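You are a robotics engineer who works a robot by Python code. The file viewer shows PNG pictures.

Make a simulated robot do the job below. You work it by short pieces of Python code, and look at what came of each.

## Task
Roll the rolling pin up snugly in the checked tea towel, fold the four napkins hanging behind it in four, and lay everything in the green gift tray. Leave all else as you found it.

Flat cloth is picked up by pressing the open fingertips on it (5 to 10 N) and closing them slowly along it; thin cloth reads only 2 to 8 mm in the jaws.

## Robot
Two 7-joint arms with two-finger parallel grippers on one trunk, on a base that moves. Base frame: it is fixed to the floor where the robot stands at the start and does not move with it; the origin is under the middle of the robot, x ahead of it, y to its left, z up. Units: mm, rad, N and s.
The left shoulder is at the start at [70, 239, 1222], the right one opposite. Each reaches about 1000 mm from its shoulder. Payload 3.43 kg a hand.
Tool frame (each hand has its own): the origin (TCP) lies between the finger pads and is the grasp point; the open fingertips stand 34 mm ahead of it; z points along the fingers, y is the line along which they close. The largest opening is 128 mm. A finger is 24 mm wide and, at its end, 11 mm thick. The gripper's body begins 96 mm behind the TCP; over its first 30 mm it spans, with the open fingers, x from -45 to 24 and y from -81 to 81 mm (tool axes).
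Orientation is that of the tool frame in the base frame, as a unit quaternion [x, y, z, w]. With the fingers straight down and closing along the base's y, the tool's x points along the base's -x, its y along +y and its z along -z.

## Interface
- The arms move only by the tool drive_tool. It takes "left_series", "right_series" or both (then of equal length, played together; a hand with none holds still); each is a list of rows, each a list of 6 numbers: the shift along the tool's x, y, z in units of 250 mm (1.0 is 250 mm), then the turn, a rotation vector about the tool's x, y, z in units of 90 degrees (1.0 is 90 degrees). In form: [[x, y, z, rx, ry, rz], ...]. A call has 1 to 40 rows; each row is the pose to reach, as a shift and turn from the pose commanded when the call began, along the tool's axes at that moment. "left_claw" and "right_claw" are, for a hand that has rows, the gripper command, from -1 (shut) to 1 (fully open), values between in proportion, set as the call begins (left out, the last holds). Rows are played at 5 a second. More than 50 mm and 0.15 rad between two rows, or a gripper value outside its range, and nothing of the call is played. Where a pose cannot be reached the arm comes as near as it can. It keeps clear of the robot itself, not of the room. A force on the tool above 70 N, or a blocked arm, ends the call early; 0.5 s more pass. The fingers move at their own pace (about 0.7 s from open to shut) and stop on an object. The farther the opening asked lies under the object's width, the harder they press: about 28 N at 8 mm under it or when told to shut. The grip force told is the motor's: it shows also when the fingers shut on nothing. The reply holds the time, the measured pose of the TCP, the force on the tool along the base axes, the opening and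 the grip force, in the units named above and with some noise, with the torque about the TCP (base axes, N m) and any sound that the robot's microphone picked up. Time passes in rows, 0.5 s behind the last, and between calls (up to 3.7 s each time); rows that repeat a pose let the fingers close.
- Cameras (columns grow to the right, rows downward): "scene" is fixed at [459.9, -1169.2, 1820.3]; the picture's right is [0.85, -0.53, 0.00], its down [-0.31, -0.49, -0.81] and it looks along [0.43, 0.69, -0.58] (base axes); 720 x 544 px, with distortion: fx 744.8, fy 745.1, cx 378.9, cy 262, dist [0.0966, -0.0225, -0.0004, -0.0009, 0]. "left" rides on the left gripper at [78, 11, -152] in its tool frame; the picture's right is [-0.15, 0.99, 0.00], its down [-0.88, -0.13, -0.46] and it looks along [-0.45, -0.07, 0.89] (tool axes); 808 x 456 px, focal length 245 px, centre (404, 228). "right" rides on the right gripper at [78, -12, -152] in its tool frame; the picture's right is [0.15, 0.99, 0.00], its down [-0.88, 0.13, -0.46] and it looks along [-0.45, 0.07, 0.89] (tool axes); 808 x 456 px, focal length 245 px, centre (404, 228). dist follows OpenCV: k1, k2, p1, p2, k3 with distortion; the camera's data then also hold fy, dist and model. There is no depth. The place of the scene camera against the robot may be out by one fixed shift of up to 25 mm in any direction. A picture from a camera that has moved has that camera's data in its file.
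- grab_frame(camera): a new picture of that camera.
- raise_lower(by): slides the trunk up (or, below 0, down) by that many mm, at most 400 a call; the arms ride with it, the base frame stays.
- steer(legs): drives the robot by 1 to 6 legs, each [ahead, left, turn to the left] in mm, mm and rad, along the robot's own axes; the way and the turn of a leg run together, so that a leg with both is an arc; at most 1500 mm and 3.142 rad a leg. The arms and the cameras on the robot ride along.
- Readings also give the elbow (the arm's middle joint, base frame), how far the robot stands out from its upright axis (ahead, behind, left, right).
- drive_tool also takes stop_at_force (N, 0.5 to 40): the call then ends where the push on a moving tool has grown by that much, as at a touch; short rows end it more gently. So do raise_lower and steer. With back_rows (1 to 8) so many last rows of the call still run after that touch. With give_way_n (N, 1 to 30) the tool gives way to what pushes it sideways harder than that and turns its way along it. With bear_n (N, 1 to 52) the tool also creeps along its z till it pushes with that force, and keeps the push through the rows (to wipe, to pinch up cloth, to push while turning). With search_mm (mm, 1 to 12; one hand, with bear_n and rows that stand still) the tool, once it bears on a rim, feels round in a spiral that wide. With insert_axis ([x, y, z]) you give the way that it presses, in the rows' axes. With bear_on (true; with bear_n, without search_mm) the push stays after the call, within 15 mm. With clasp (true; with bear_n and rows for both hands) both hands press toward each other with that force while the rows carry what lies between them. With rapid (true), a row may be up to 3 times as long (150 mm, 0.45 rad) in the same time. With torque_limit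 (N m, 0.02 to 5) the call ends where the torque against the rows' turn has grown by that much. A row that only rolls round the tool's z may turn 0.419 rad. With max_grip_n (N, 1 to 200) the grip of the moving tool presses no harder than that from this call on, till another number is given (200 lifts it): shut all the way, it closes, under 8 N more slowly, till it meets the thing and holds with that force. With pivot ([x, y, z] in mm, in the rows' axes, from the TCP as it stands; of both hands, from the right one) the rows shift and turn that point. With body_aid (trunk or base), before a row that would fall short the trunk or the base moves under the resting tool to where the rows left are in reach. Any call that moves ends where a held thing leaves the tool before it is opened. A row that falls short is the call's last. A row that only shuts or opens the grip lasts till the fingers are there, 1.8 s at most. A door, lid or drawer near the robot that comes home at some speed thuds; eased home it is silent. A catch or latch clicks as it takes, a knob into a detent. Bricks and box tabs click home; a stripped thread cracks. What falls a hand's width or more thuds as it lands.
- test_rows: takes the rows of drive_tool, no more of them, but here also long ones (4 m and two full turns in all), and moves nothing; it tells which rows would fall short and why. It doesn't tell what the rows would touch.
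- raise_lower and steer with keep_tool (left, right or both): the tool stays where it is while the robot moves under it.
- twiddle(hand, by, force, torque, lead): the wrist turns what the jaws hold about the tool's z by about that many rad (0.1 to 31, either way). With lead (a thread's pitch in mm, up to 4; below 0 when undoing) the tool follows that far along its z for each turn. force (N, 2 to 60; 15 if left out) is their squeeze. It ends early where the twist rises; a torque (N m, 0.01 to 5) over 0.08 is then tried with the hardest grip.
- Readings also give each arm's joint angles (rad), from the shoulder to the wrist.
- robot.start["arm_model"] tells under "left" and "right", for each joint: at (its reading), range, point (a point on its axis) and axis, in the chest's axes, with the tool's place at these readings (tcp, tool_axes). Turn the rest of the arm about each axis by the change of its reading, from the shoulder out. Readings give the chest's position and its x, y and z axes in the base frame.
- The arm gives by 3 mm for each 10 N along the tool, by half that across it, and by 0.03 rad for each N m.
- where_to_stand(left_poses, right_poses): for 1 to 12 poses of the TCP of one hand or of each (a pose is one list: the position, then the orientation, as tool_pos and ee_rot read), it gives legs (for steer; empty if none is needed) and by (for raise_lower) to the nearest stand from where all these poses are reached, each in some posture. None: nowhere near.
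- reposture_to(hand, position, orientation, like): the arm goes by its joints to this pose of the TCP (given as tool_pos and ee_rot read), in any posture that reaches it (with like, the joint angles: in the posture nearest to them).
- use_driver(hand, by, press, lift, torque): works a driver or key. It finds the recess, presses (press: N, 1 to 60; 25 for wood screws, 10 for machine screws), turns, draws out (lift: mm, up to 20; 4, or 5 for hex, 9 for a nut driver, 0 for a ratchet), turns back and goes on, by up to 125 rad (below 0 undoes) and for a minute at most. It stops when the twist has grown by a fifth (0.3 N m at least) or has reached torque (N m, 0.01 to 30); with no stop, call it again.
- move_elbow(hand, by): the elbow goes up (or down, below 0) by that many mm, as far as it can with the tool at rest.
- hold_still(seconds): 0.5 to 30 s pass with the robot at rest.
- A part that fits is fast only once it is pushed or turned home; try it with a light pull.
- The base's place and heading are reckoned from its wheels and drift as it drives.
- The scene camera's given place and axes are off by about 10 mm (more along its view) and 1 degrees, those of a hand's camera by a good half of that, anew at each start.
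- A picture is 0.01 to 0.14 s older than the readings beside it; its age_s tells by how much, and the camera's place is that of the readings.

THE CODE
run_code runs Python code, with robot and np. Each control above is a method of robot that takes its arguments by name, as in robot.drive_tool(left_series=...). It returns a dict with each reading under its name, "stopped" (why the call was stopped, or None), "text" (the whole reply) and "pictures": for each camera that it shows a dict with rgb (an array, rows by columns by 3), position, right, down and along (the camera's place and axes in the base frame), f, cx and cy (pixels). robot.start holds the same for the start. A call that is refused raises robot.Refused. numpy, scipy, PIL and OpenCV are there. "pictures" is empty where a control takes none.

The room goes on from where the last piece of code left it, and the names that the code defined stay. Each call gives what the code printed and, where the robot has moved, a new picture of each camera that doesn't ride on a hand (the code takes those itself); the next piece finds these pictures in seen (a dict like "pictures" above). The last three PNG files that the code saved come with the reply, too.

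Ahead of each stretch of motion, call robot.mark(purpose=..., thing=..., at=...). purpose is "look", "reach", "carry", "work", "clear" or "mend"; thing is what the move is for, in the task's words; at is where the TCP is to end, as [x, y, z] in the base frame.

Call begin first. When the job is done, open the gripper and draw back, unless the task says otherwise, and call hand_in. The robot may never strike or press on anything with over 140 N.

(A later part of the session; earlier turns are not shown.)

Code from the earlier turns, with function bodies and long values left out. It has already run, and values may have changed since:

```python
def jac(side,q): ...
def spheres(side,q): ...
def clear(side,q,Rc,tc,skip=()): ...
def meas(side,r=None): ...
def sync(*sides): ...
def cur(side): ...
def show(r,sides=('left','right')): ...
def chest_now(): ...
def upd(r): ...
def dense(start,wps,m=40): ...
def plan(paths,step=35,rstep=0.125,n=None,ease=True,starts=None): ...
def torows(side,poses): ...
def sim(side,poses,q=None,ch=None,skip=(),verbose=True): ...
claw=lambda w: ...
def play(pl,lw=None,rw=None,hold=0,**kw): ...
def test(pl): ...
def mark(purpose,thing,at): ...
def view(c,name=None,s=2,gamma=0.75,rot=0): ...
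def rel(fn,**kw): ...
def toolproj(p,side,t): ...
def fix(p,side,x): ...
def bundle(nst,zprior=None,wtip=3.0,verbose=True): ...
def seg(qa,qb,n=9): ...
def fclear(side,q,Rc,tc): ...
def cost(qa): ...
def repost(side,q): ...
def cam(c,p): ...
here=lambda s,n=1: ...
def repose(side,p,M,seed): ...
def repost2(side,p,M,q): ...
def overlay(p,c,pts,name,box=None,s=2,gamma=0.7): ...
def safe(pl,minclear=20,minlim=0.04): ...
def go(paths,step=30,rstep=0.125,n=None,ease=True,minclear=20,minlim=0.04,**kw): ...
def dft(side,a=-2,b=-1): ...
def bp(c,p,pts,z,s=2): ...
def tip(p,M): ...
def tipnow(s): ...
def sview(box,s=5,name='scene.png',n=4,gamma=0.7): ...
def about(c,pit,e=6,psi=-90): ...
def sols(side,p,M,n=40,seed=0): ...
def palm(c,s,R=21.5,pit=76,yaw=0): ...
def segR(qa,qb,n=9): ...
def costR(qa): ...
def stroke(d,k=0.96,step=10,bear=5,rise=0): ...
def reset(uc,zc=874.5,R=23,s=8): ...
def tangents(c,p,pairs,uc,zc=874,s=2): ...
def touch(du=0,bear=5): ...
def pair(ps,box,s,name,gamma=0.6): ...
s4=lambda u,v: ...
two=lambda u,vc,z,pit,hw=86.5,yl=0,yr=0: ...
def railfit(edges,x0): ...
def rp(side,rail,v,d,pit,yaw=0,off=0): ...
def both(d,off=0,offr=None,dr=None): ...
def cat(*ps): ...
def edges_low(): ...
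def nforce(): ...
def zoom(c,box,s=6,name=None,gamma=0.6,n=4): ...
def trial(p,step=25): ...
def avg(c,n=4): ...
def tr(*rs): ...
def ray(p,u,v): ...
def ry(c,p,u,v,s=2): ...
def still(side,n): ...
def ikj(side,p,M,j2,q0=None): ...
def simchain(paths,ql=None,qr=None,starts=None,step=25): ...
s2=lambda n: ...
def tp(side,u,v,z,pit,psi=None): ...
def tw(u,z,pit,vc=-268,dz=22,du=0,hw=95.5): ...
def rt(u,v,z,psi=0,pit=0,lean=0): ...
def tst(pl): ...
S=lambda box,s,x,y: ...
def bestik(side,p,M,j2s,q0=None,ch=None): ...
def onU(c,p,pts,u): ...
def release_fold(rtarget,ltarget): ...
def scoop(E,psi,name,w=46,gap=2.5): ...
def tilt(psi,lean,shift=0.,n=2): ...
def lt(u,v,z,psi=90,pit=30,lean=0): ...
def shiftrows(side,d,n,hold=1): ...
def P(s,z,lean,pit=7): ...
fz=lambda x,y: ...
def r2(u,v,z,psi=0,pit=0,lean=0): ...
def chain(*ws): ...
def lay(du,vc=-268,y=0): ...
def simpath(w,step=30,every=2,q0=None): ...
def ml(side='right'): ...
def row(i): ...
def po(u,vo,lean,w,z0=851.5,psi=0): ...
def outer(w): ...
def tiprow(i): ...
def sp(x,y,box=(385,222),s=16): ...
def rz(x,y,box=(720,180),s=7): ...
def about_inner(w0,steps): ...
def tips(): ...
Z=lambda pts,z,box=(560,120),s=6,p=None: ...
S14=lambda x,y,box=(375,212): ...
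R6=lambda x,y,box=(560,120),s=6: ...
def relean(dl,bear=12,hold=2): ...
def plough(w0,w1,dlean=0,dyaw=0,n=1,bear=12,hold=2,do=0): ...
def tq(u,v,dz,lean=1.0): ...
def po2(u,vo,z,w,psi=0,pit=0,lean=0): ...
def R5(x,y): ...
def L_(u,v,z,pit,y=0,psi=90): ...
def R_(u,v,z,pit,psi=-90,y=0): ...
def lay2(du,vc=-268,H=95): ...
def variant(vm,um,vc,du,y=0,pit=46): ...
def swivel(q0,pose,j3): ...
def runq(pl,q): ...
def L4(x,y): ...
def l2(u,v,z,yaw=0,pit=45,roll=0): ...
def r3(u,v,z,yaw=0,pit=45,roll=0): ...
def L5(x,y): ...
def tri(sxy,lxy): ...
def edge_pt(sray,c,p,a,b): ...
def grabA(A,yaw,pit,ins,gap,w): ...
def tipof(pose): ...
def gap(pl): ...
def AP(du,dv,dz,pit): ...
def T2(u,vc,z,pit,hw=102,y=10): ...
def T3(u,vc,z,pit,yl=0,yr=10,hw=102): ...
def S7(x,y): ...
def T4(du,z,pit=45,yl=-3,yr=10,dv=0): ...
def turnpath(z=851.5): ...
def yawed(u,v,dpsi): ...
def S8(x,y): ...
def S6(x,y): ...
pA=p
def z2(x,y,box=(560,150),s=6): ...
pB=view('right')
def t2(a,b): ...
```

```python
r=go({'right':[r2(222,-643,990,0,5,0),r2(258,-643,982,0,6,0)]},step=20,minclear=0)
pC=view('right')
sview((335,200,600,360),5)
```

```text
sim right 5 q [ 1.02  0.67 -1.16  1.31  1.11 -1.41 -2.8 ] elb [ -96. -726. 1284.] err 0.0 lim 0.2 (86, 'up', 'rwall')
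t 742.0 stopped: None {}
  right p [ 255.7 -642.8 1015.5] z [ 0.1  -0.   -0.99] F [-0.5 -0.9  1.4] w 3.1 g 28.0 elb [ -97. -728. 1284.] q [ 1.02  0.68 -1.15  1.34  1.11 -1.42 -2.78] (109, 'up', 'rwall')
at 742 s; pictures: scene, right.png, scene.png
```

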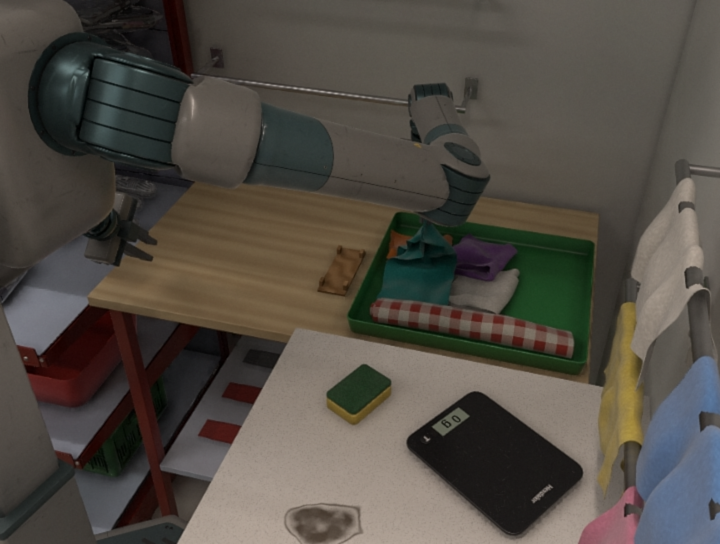

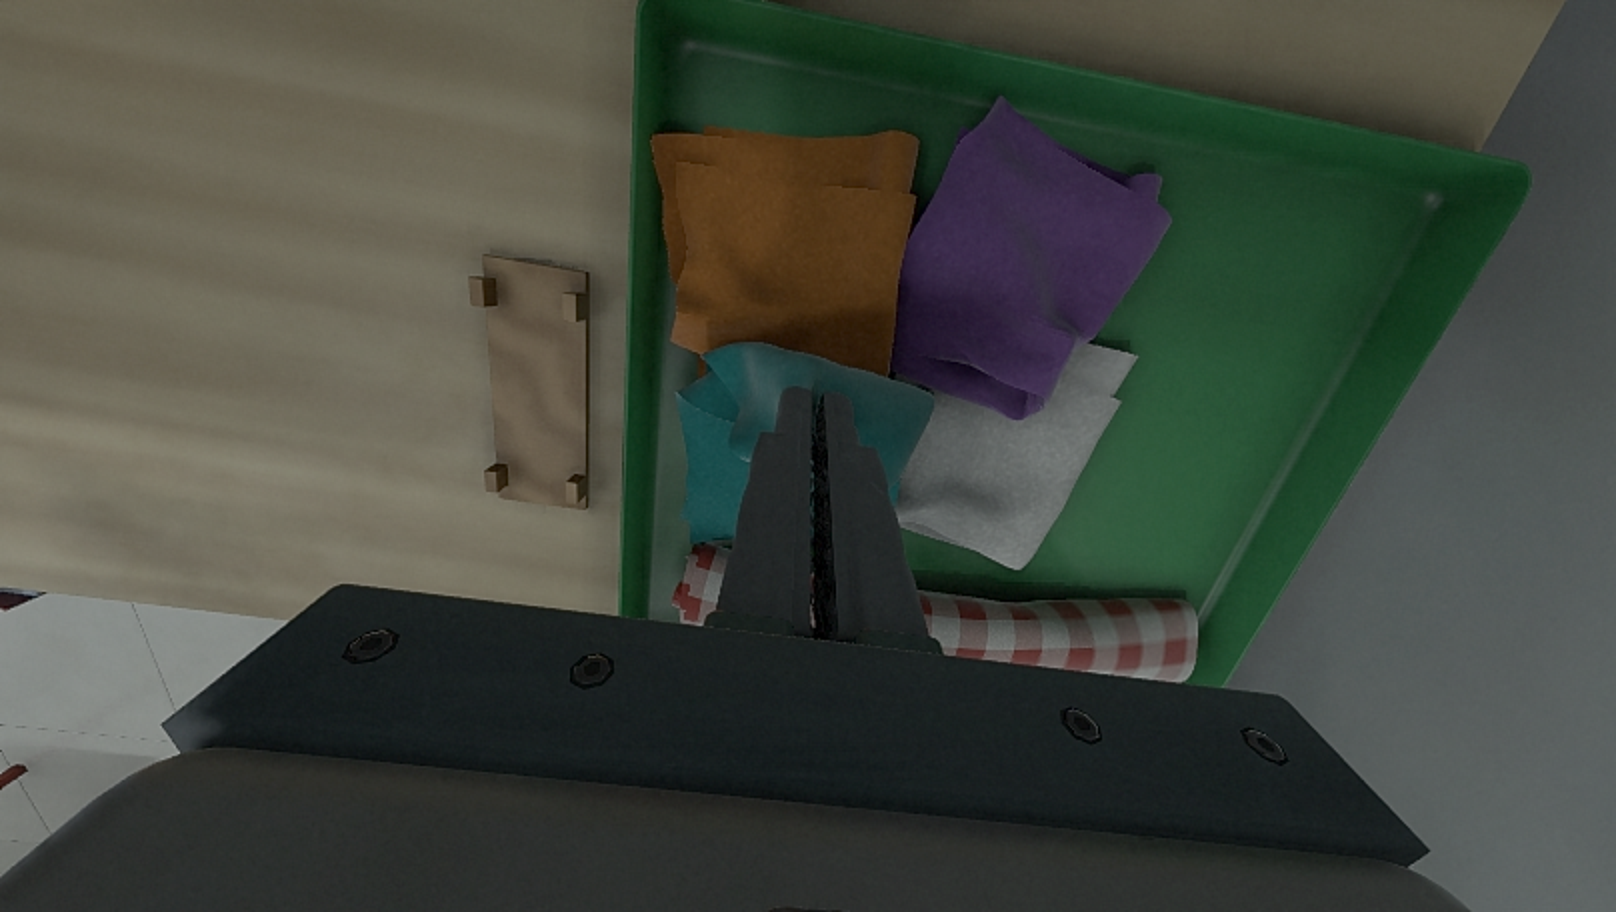

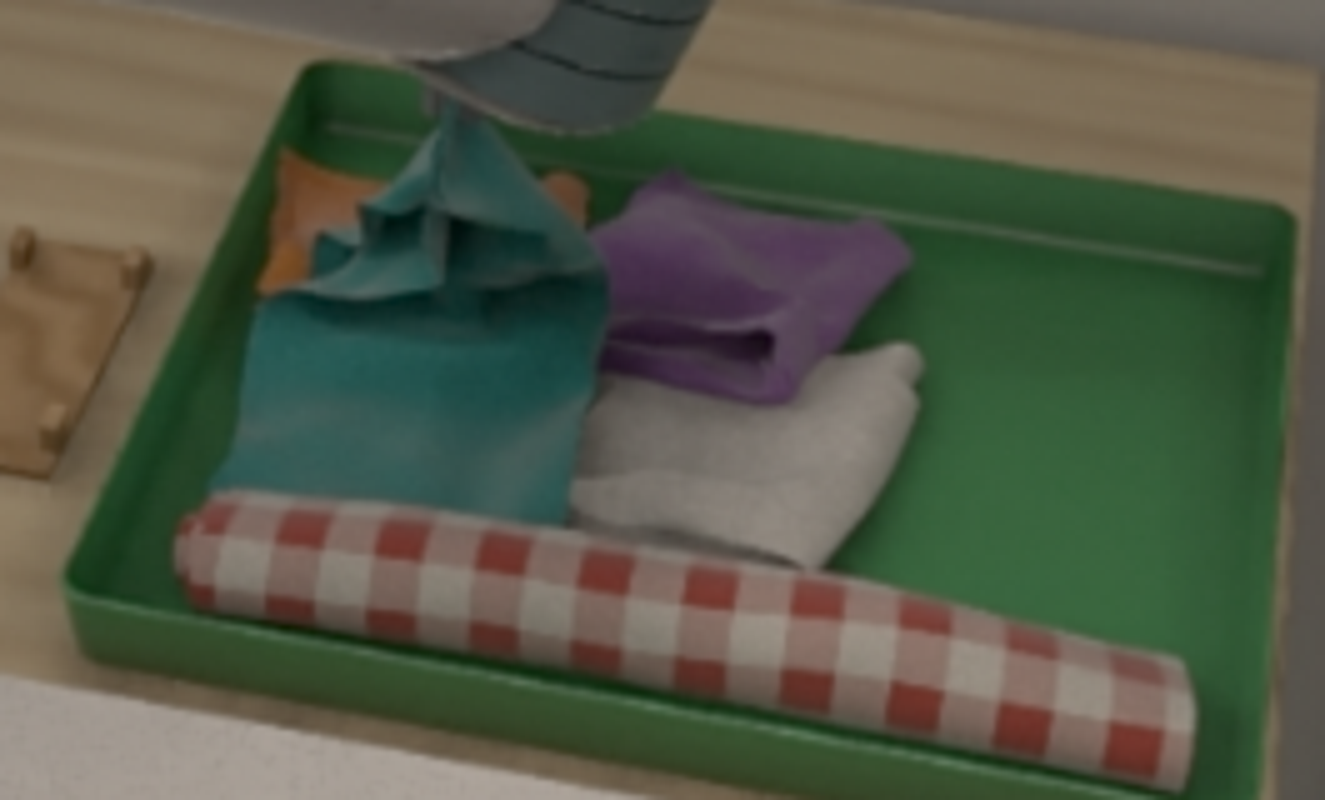

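```python
r=go({'right':[r2(262,-643,1012,0,6,0)]},step=15,minclear=0)
pC=zoom('right',(560,150,1100,620),6,'right_z.png',0.55,6)
sview((360,190,500,330),9)
```

```text
sim right 4 q [ 1.05  0.68 -1.14  1.34  1.13 -1.46 -2.79] elb [ -92. -731. 1297.] err 0.0 lim 0.21 (107, 'up', 'rwall')
t 743.4 stopped: None {}
  right p [ 259.2 -643.9 1045.8] z [ 0.11 -0.   -0.99] F [ 0.3 -0.8  0.4] w 3.1 g 27.6 elb [ -94. -733. 1297.] q [ 1.05  0.69 -1.14  1.36  1.13 -1.47 -2.78] (104, 'up', 'rwall')
at 743 s; pictures: scene, right_z.png, scene.png
```

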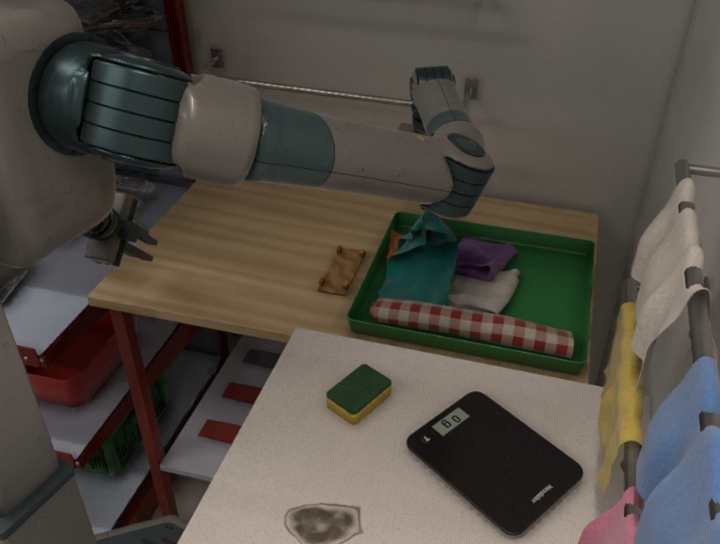

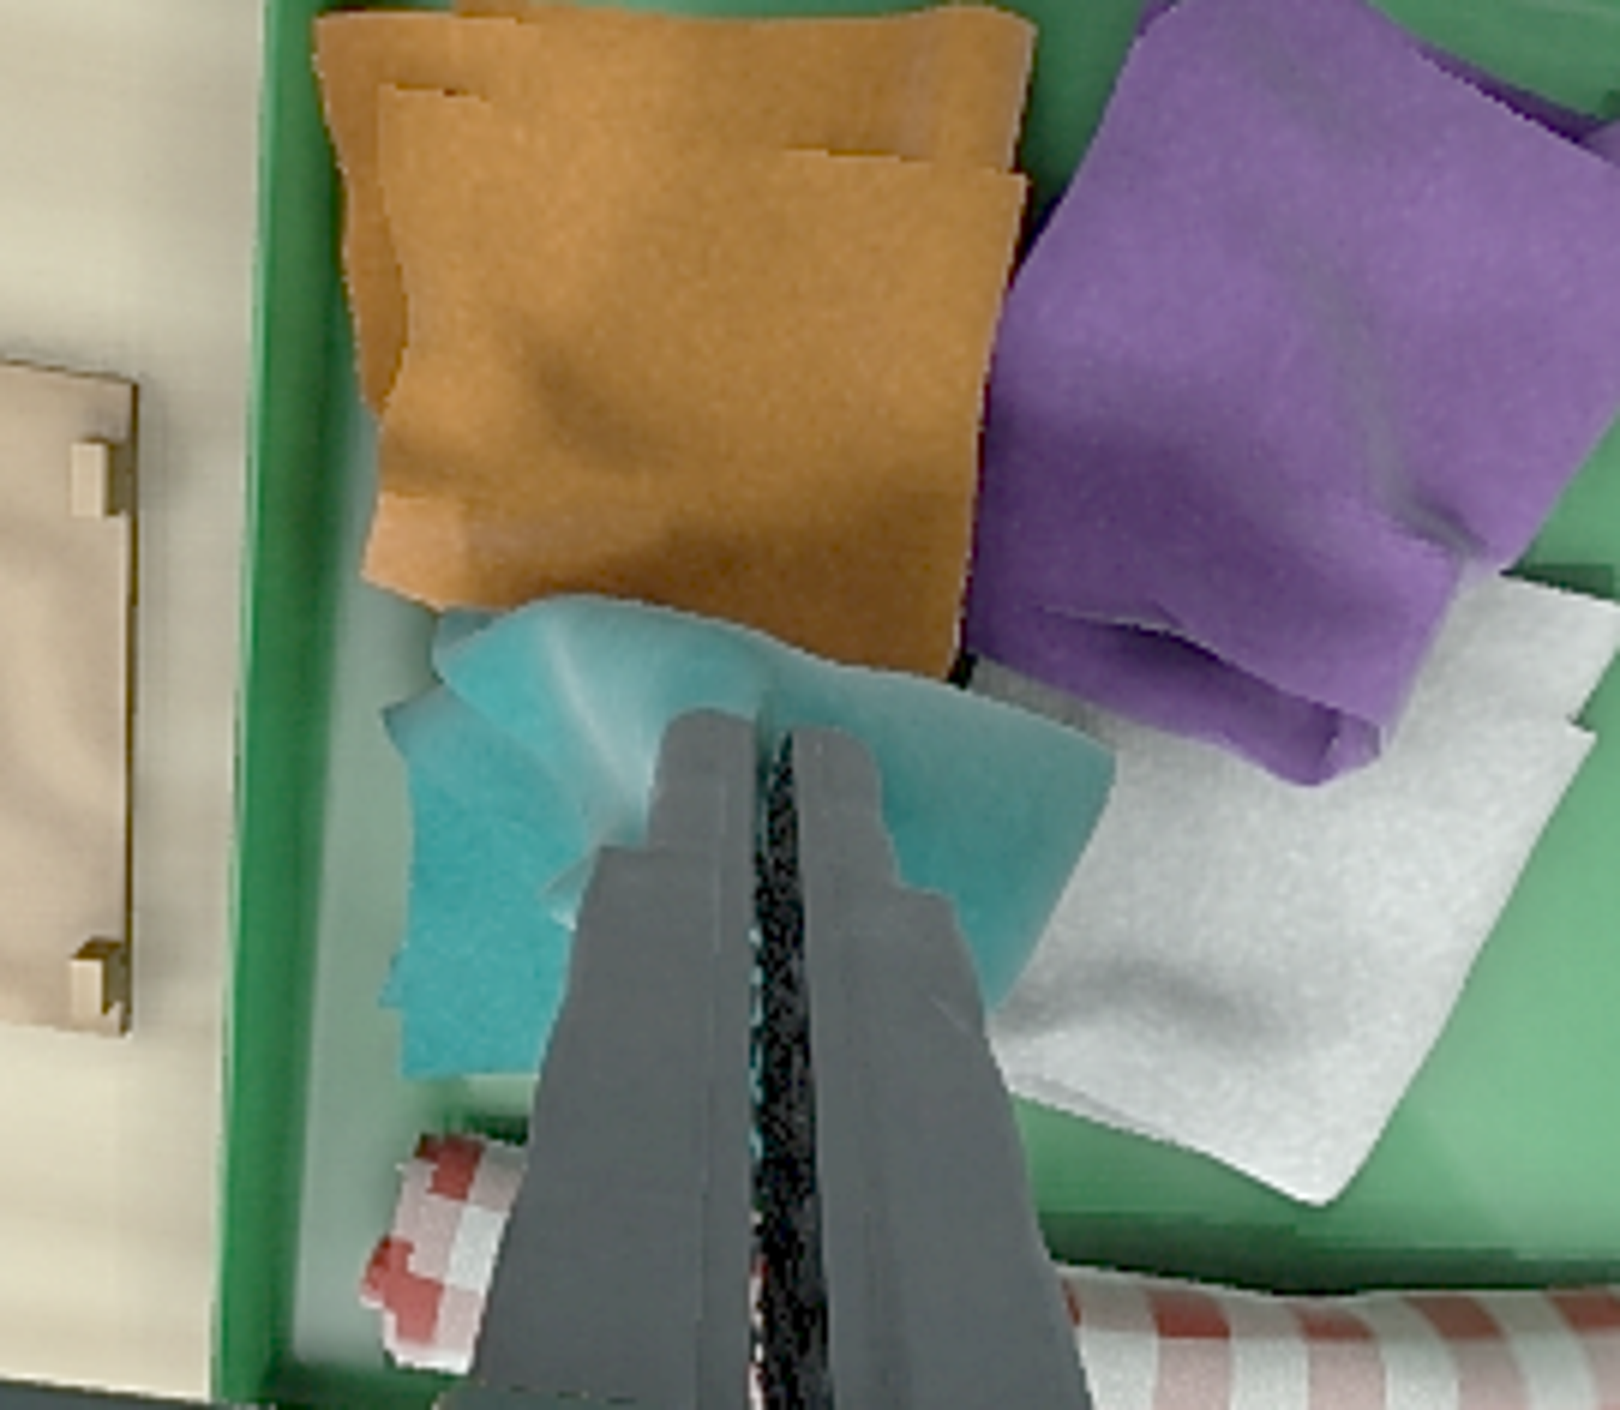

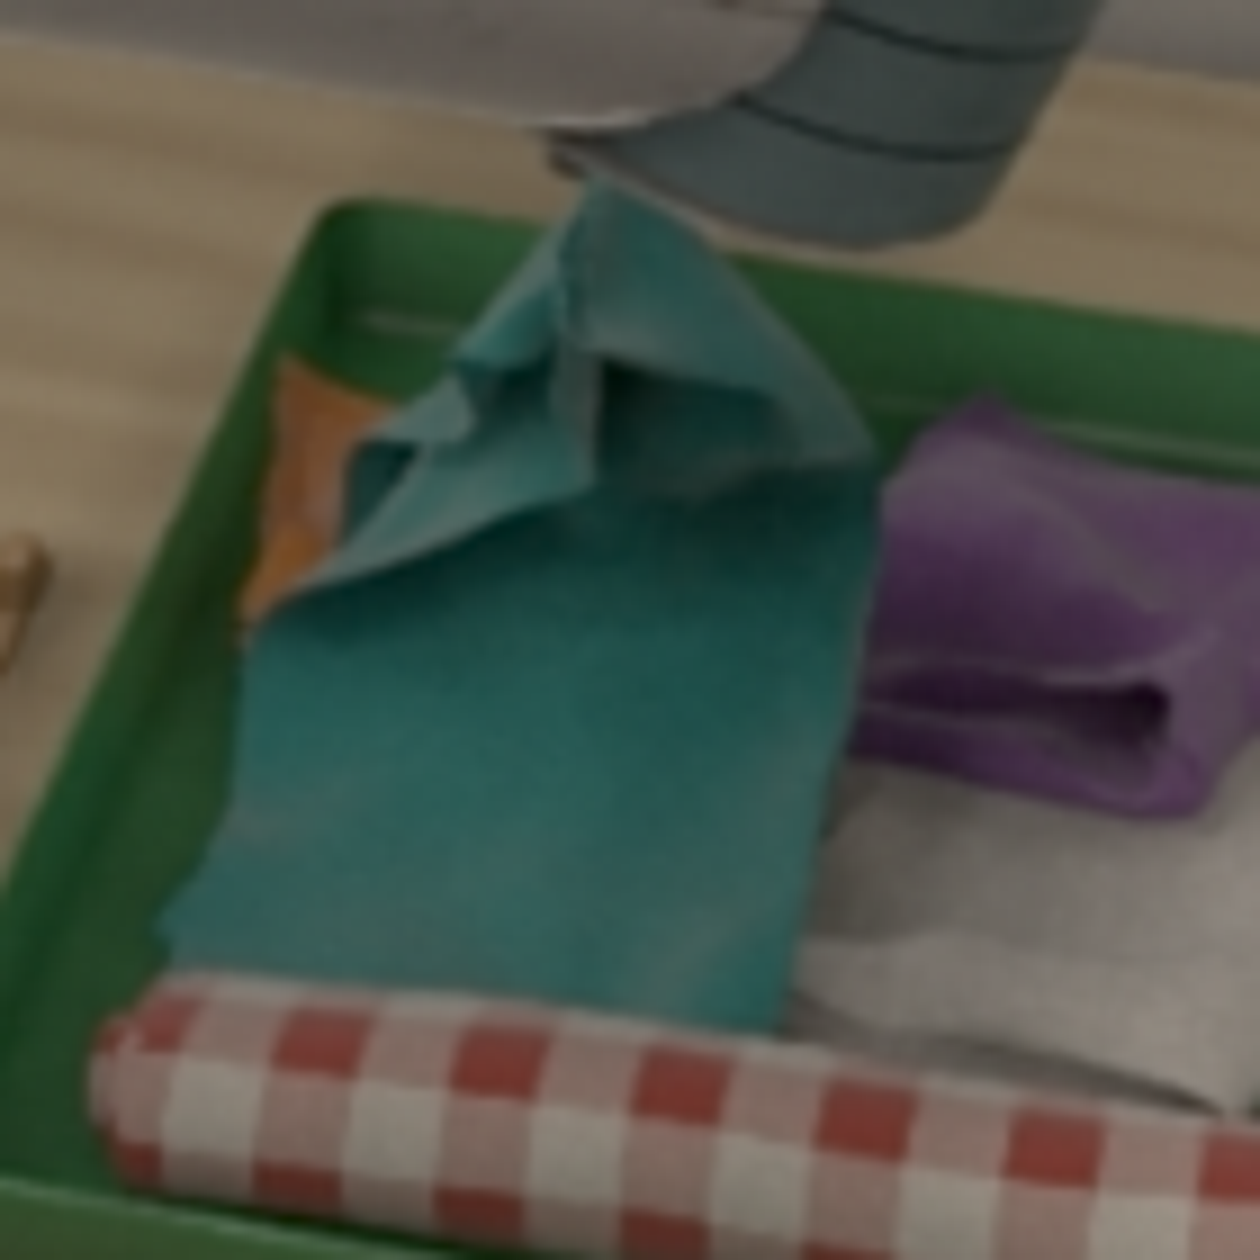

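```python
mark('work','teal napkin',(190,-643,945))
r=go({'right':[r2(266,-643,985,0,5,0),r2(250,-643,962,0,2,0),r2(222,-643,948,0,-3,0)]},step=14,minclear=0)
pC=zoom('right',(560,150,1100,620),6,'right_z.png',0.55,6)
pS=sview((360,190,500,330),9)
```

```text
sim right 7 q [ 1.    0.63 -1.19  1.23  1.15 -1.49 -2.84] elb [ -89. -715. 1274.] err 0.0 lim 0.17 (110, 'up', 'rwall')
t 745.2 stopped: None {}
  right p [ 224.  -643.2  981.4] z [-0.05  0.   -1.  ] F [ 0.8 -1.4  0.7] w 3.1 g 27.9 elb [ -91. -717. 1273.] q [ 1.    0.64 -1.18  1.25  1.15 -1.5  -2.82] (121, 'up', 'rwall')
at 745 s; pictures: scene, right_z.png, scene.png
```

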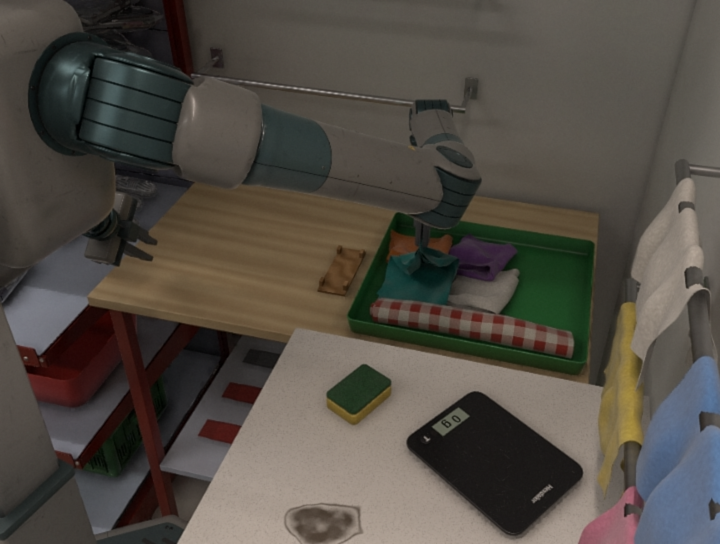

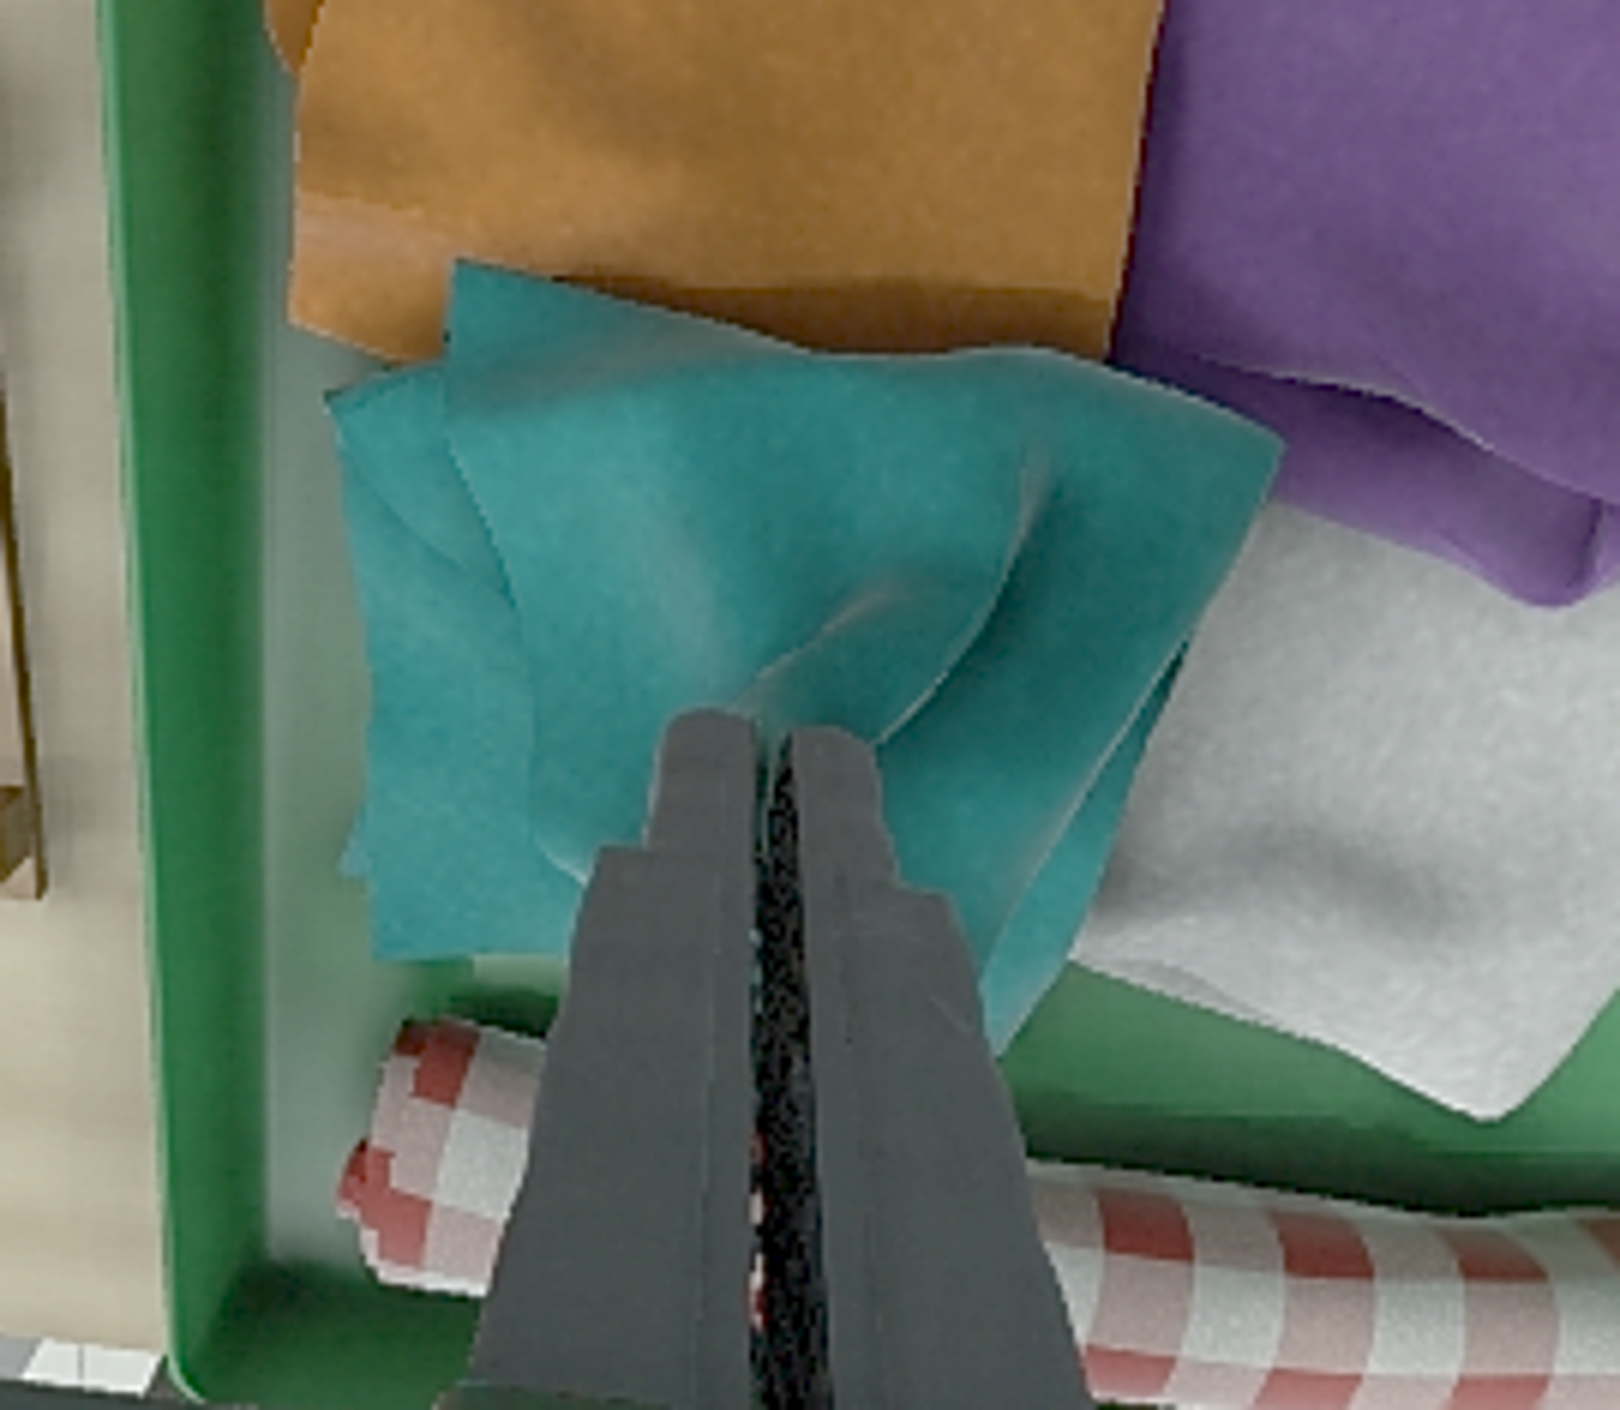

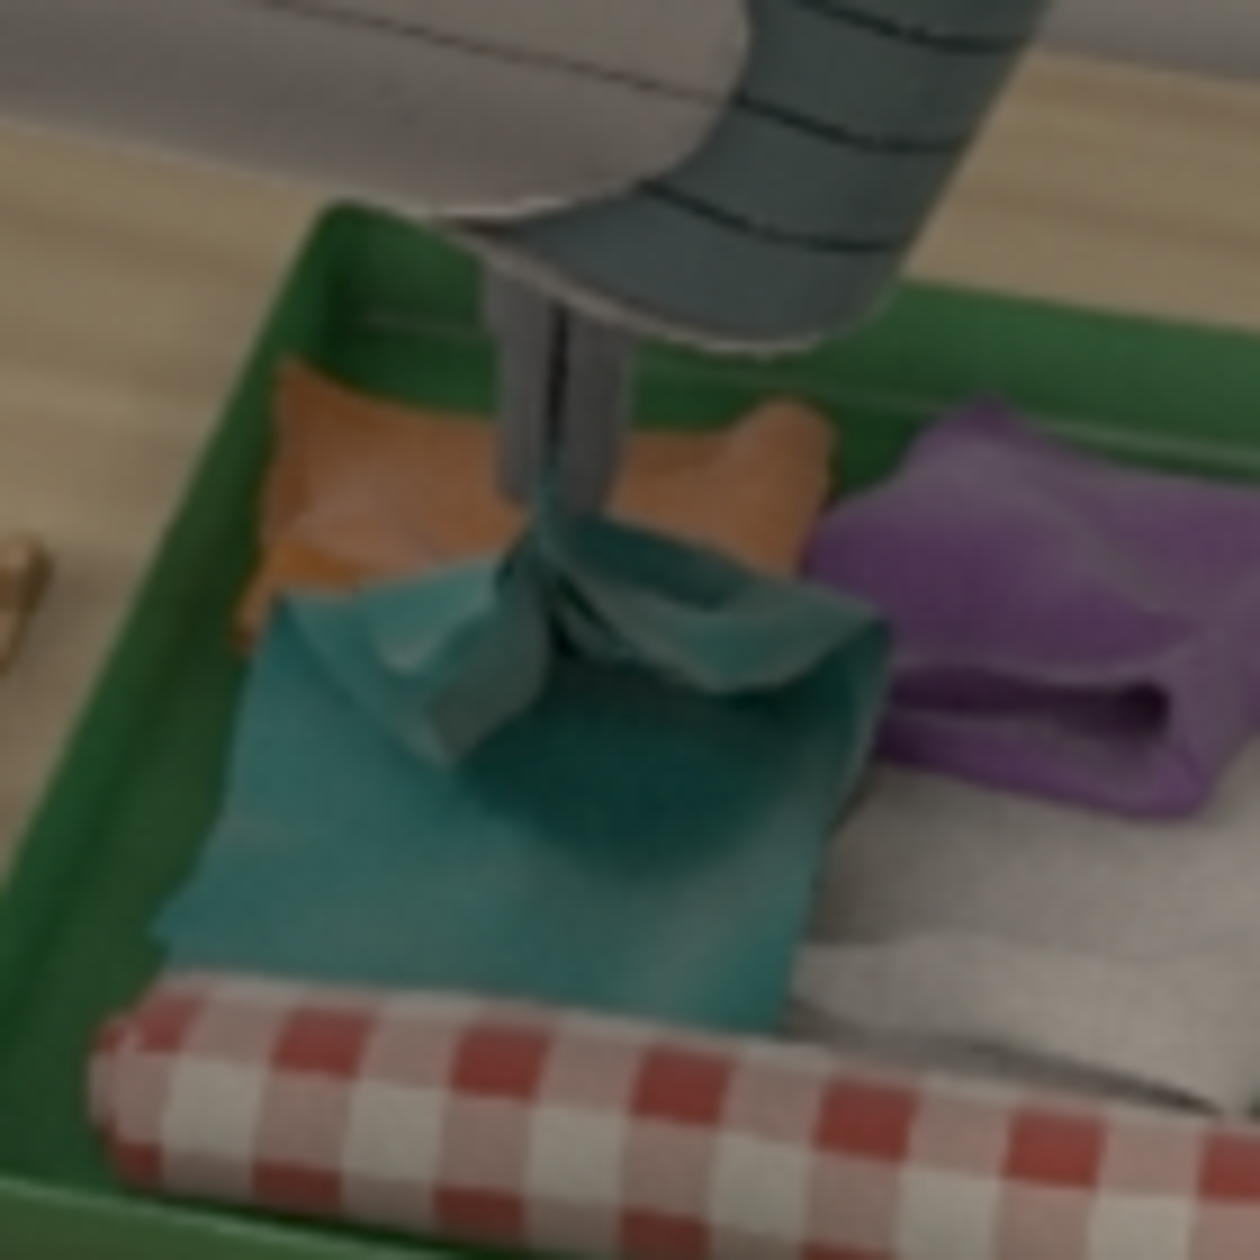

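```python
def zs(x,y,box=(360,190),s=9): return (box[0]+(x+0.5)/s-0.5, box[1]+(y+0.5)/s-0.5)
for k,v in {'foldL_in':(328,400),'foldL_out':(458,262),'foldmid':(850,355),'foldR':(1283,442),'tailL':(375,958),'tailL2':(340,872),'tailR':(1000,1050),'sideL':(545,850)}.items():
    print(k,[list(map(float,bp('right',pC,[z2(*v)],z)[0])) for z in (860,885,910)])
for k,a,b in (('foldR',(1283,442),(888,622)),('foldL_in',(328,400),(278,600)),('tailL2',(340,872),(150,935))):
    print(k,tr(ry('right',pC,*z2(*a)),ry('scene',pS,*zs(*b),s=1)))
for k,b in (('cornerL',(440,765)),('cornerR',(730,692)),('tip',(550,520)),('outerL',(410,675))):
    print(k,[list(map(float,bp('scene',pS,[zs(*b)],z,1)[0])) for z in (880,900,920,948)])
```

```text
foldL_in [[244.1, -564.7, 860.0], [250.0, -571.1, 885.0], [255.9, -577.6, 910.0]]
foldL_out [[269.3, -585.5, 860.0], [272.8, -590.0, 885.0], [276.2, -594.4, 910.0]]
foldmid [[265.1, -651.3, 860.0], [269.0, -649.5, 885.0], [272.9, -647.6, 910.0]]
foldR [[262.9, -727.2, 860.0], [267.0, -718.0, 885.0], [271.1, -708.9, 910.0]]
tailL [[132.1, -575.7, 860.0], [148.8, -581.1, 885.0], [165.4, -586.5, 910.0]]
tailL2 [[151.7, -568.1, 860.0], [166.4, -574.2, 885.0], [181.2, -580.4, 910.0]]
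tailR [[130.9, -710.0, 860.0], [147.6, -702.5, 885.0], [164.4, -695.0, 910.0]]
sideL [[163.5, -608.8, 860.0], [177.1, -611.0, 885.0], [190.7, -613.2, 910.0]]
foldR (array([ 267.9, -715.7,  891. ]), [0.1, 0.1])
foldL_in (array([ 249.5, -571.2,  882.6]), [0.7, 0.7])
tailL2 (array([ 149.4, -567.3,  856.2]), [0.2, 0.2])
cornerL [[199.5, -623.5, 880.0], [173.6, -629.0, 900.0], [147.8, -634.5, 920.0], [111.7, -642.1, 948.0]]
cornerR [[245.3, -682.8, 880.0], [218.5, -687.0, 900.0], [191.7, -691.2, 920.0], [154.2, -697.1, 948.0]]
tip [[302.8, -626.8, 880.0], [274.7, -632.2, 900.0], [246.7, -637.6, 920.0], [207.5, -645.2, 948.0]]
outerL [[231.8, -608.7, 880.0], [205.3, -614.5, 900.0], [178.8, -620.2, 920.0], [141.7, -628.3, 948.0]]
at 745 s; pictures: none, as the robot has not moved
```

```python
r=go({'right':[r2(200,-642,945,0,-7,0),r2(183,-640,935,0,-9,0)]},step=12,minclear=0)
pC=zoom('right',(560,150,1100,620),6,'right_z.png',0.55,6)
pS=sview((360,190,500,330),9)
```

```text
sim right 5 q [ 0.98  0.65 -1.2   1.25  1.18 -1.56 -2.82] elb [ -97. -717. 1267.] err 0.0 lim 0.17 (121, 'up', 'rwall')
t 746.9 stopped: None {}
  right p [ 189.  -640.5  968.1] z [-0.16  0.01 -0.99] F [ 0.  -0.7  1.4] w 3.1 g 27.8 elb [ -99. -721. 1267.] q [ 0.97  0.66 -1.2   1.27  1.18 -1.57 -2.81] (118, 'up', 'rwall')
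at 747 s; pictures: scene, right_z.png, scene.png
```

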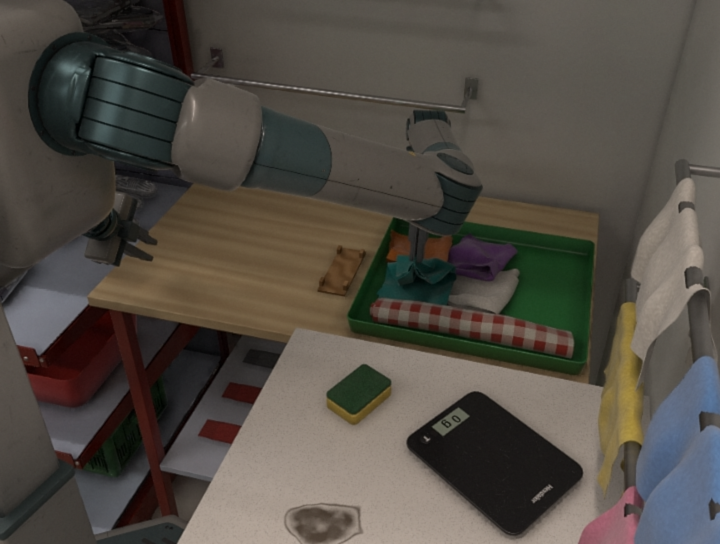

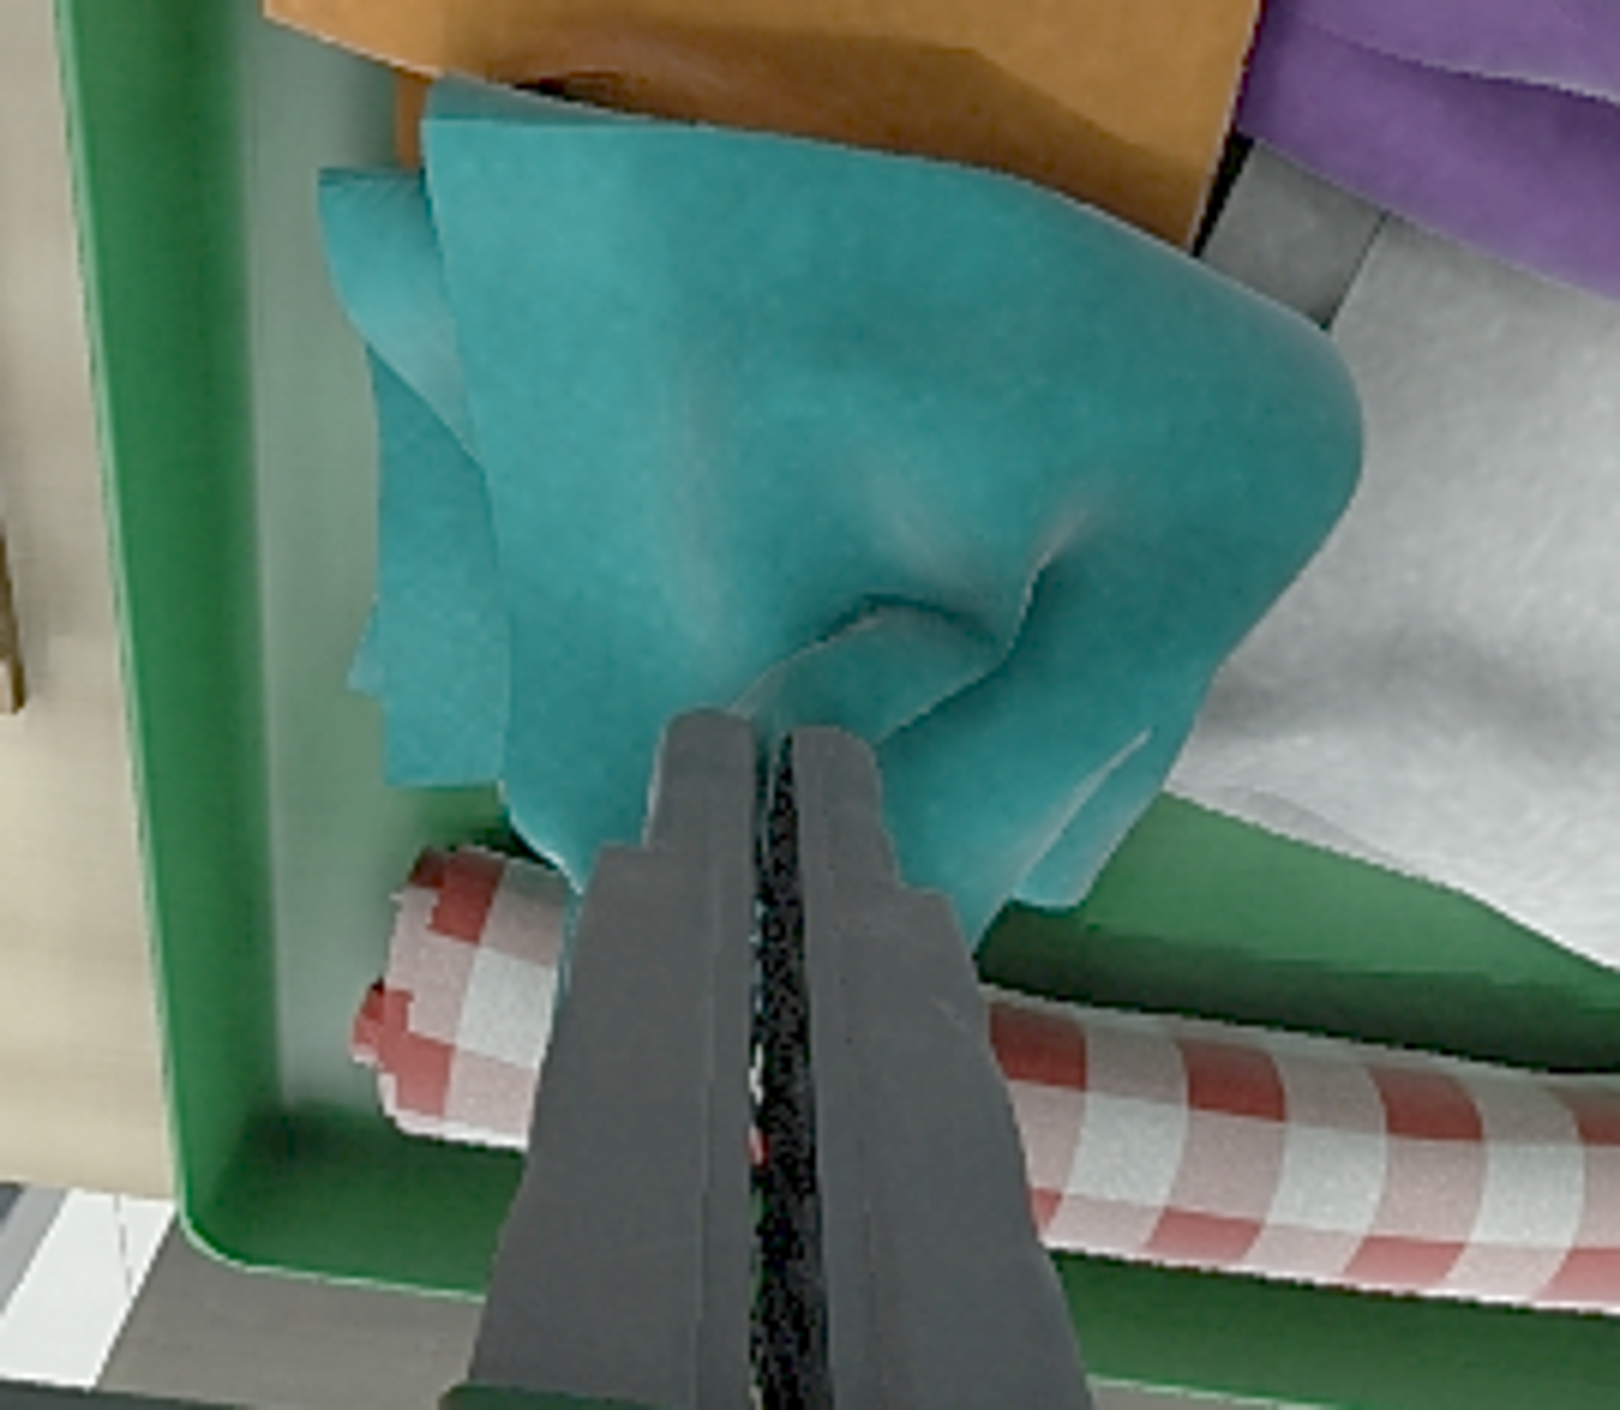

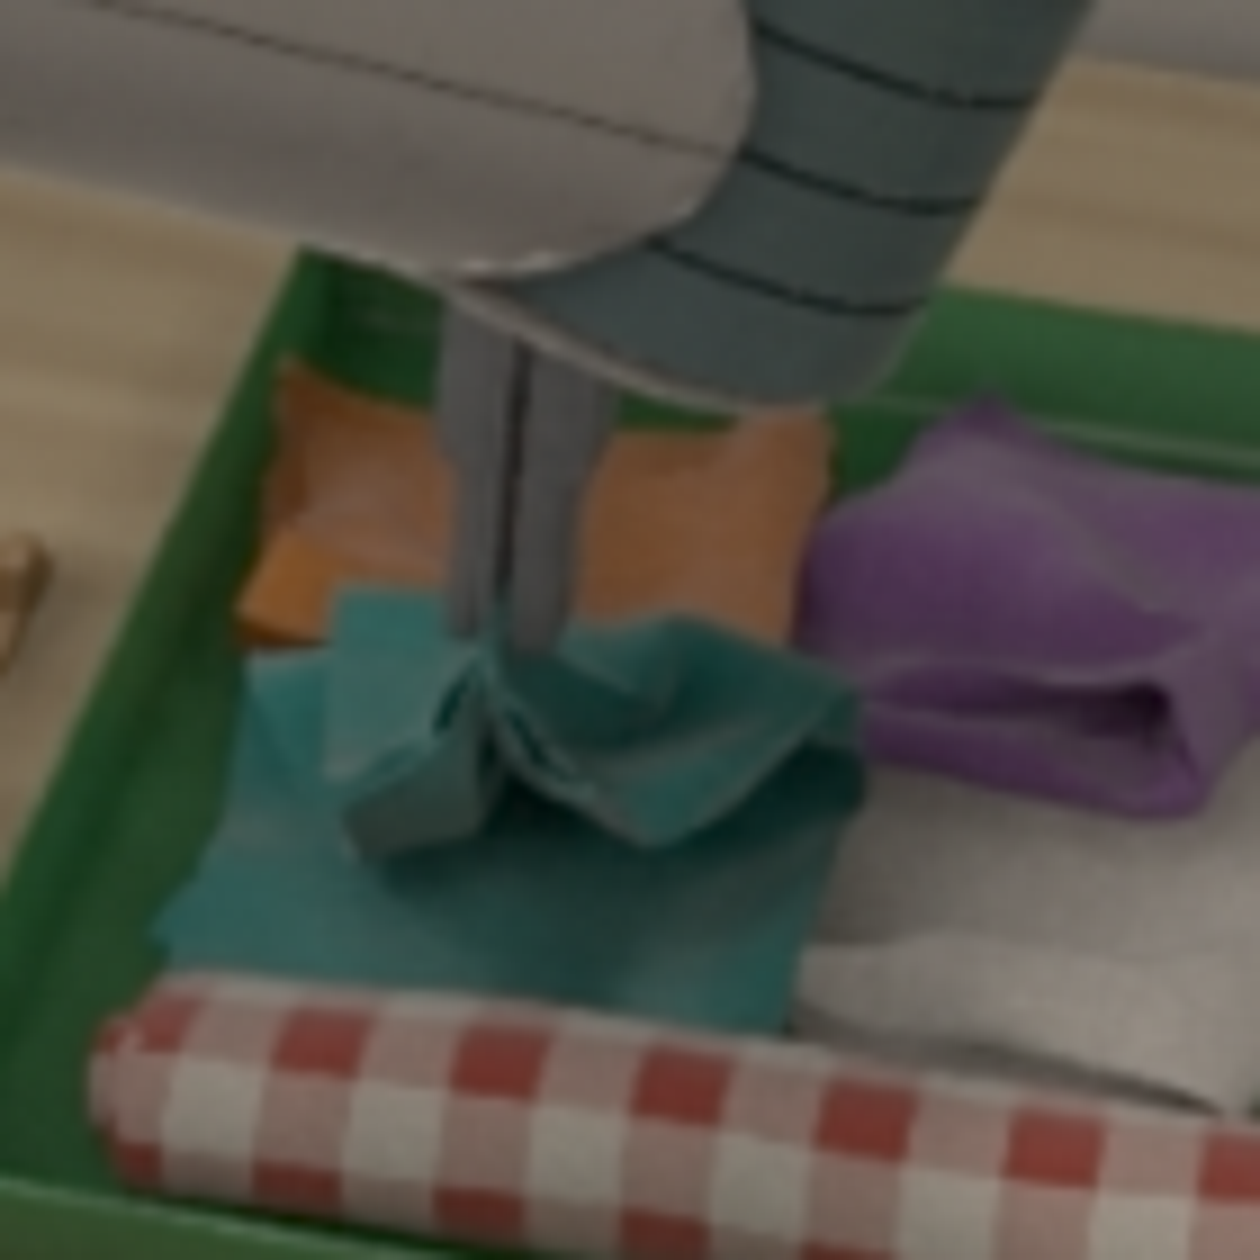

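```python
for k,v in {'foldL_in':(320,175),'foldL_out':(430,85),'foldmid':(950,160),'foldR':(1350,380),'tailL':(387,785),'tailR':(1080,908)}.items():
    print(k,[list(map(float,bp('right',pC,[z2(*v)],z)[0])) for z in (860,885,910)])
for k,a,b in (('foldR',(1362,440),(860,690)),('foldL_in',(320,175),(247,652)),('foldL_out',(425,120),(335,590))):
    print(k,tr(ry('right',pC,*z2(*a)),ry('scene',pS,*zs(*b),s=1)))
for k,b in (('cornerL',(360,862)),('cornerR',(655,848)),('tip',(510,650)),('outerL',(335,800))):
    print(k,[list(map(float,bp('scene',pS,[zs(*b)],z,1)[0])) for z in (880,900,920,935)])
```

```text
foldL_in [[235.2, -564.6, 860.0], [240.4, -571.5, 885.0], [245.5, -578.3, 910.0]]
foldL_out [[249.5, -580.6, 860.0], [253.1, -585.7, 885.0], [256.8, -590.9, 910.0]]
foldmid [[251.6, -655.9, 860.0], [255.0, -653.2, 885.0], [258.5, -650.4, 910.0]]
foldR [[231.2, -724.3, 860.0], [236.8, -714.4, 885.0], [242.3, -704.5, 910.0]]
tailL [[131.0, -575.3, 860.0], [147.0, -581.0, 885.0], [163.1, -586.8, 910.0]]
tailR [[126.3, -711.6, 860.0], [142.8, -703.1, 885.0], [159.4, -694.5, 910.0]]
foldR (array([ 232.1, -714.9,  896.3]), [0.3, 0.3])
foldL_in (array([ 238.1, -567.9,  874.1]), [0.6, 0.6])
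foldL_out (array([ 249.5, -585.9,  888. ]), [0.0, 0.0])
cornerL [[159.1, -614.3, 880.0], [134.1, -620.0, 900.0], [109.2, -625.7, 920.0], [90.5, -629.9, 935.0]]
cornerR [[182.0, -678.0, 880.0], [156.6, -682.3, 900.0], [131.2, -686.6, 920.0], [112.1, -689.8, 935.0]]
tip [[247.8, -629.2, 880.0], [221.0, -634.6, 900.0], [194.1, -639.9, 920.0], [174.0, -643.9, 935.0]]
outerL [[180.0, -603.3, 880.0], [154.6, -609.2, 900.0], [129.2, -615.1, 920.0], [110.2, -619.5, 935.0]]
at 747 s; pictures: none, as the robot has not moved
```

```python
r=go({'right':[r2(183,-637,915,0,-6,0),r2(184,-638,898,0,-2,0)]},step=10,minclear=0)
pC=zoom('right',(560,150,1100,620),6,'right_z.png',0.55,6)
pS=sview((360,190,500,330),9)
```

```text
sim right 5 q [ 0.89  0.68 -1.19  1.32  1.11 -1.41 -2.79] elb [-123. -725. 1249.] err 0.0 lim 0.18 (113, 'up', 'rwall')
t 748.3 stopped: None {}
  right p [ 186.4 -637.6  931.8] z [-0.03 -0.   -1.  ] F [ 0.2 -1.4  1. ] w 3.1 g 27.5 elb [-124. -727. 1249.] q [ 0.89  0.69 -1.19  1.34  1.1  -1.41 -2.77] (111, 'up', 'rwall')
at 748 s; pictures: scene, right_z.png, scene.png
```

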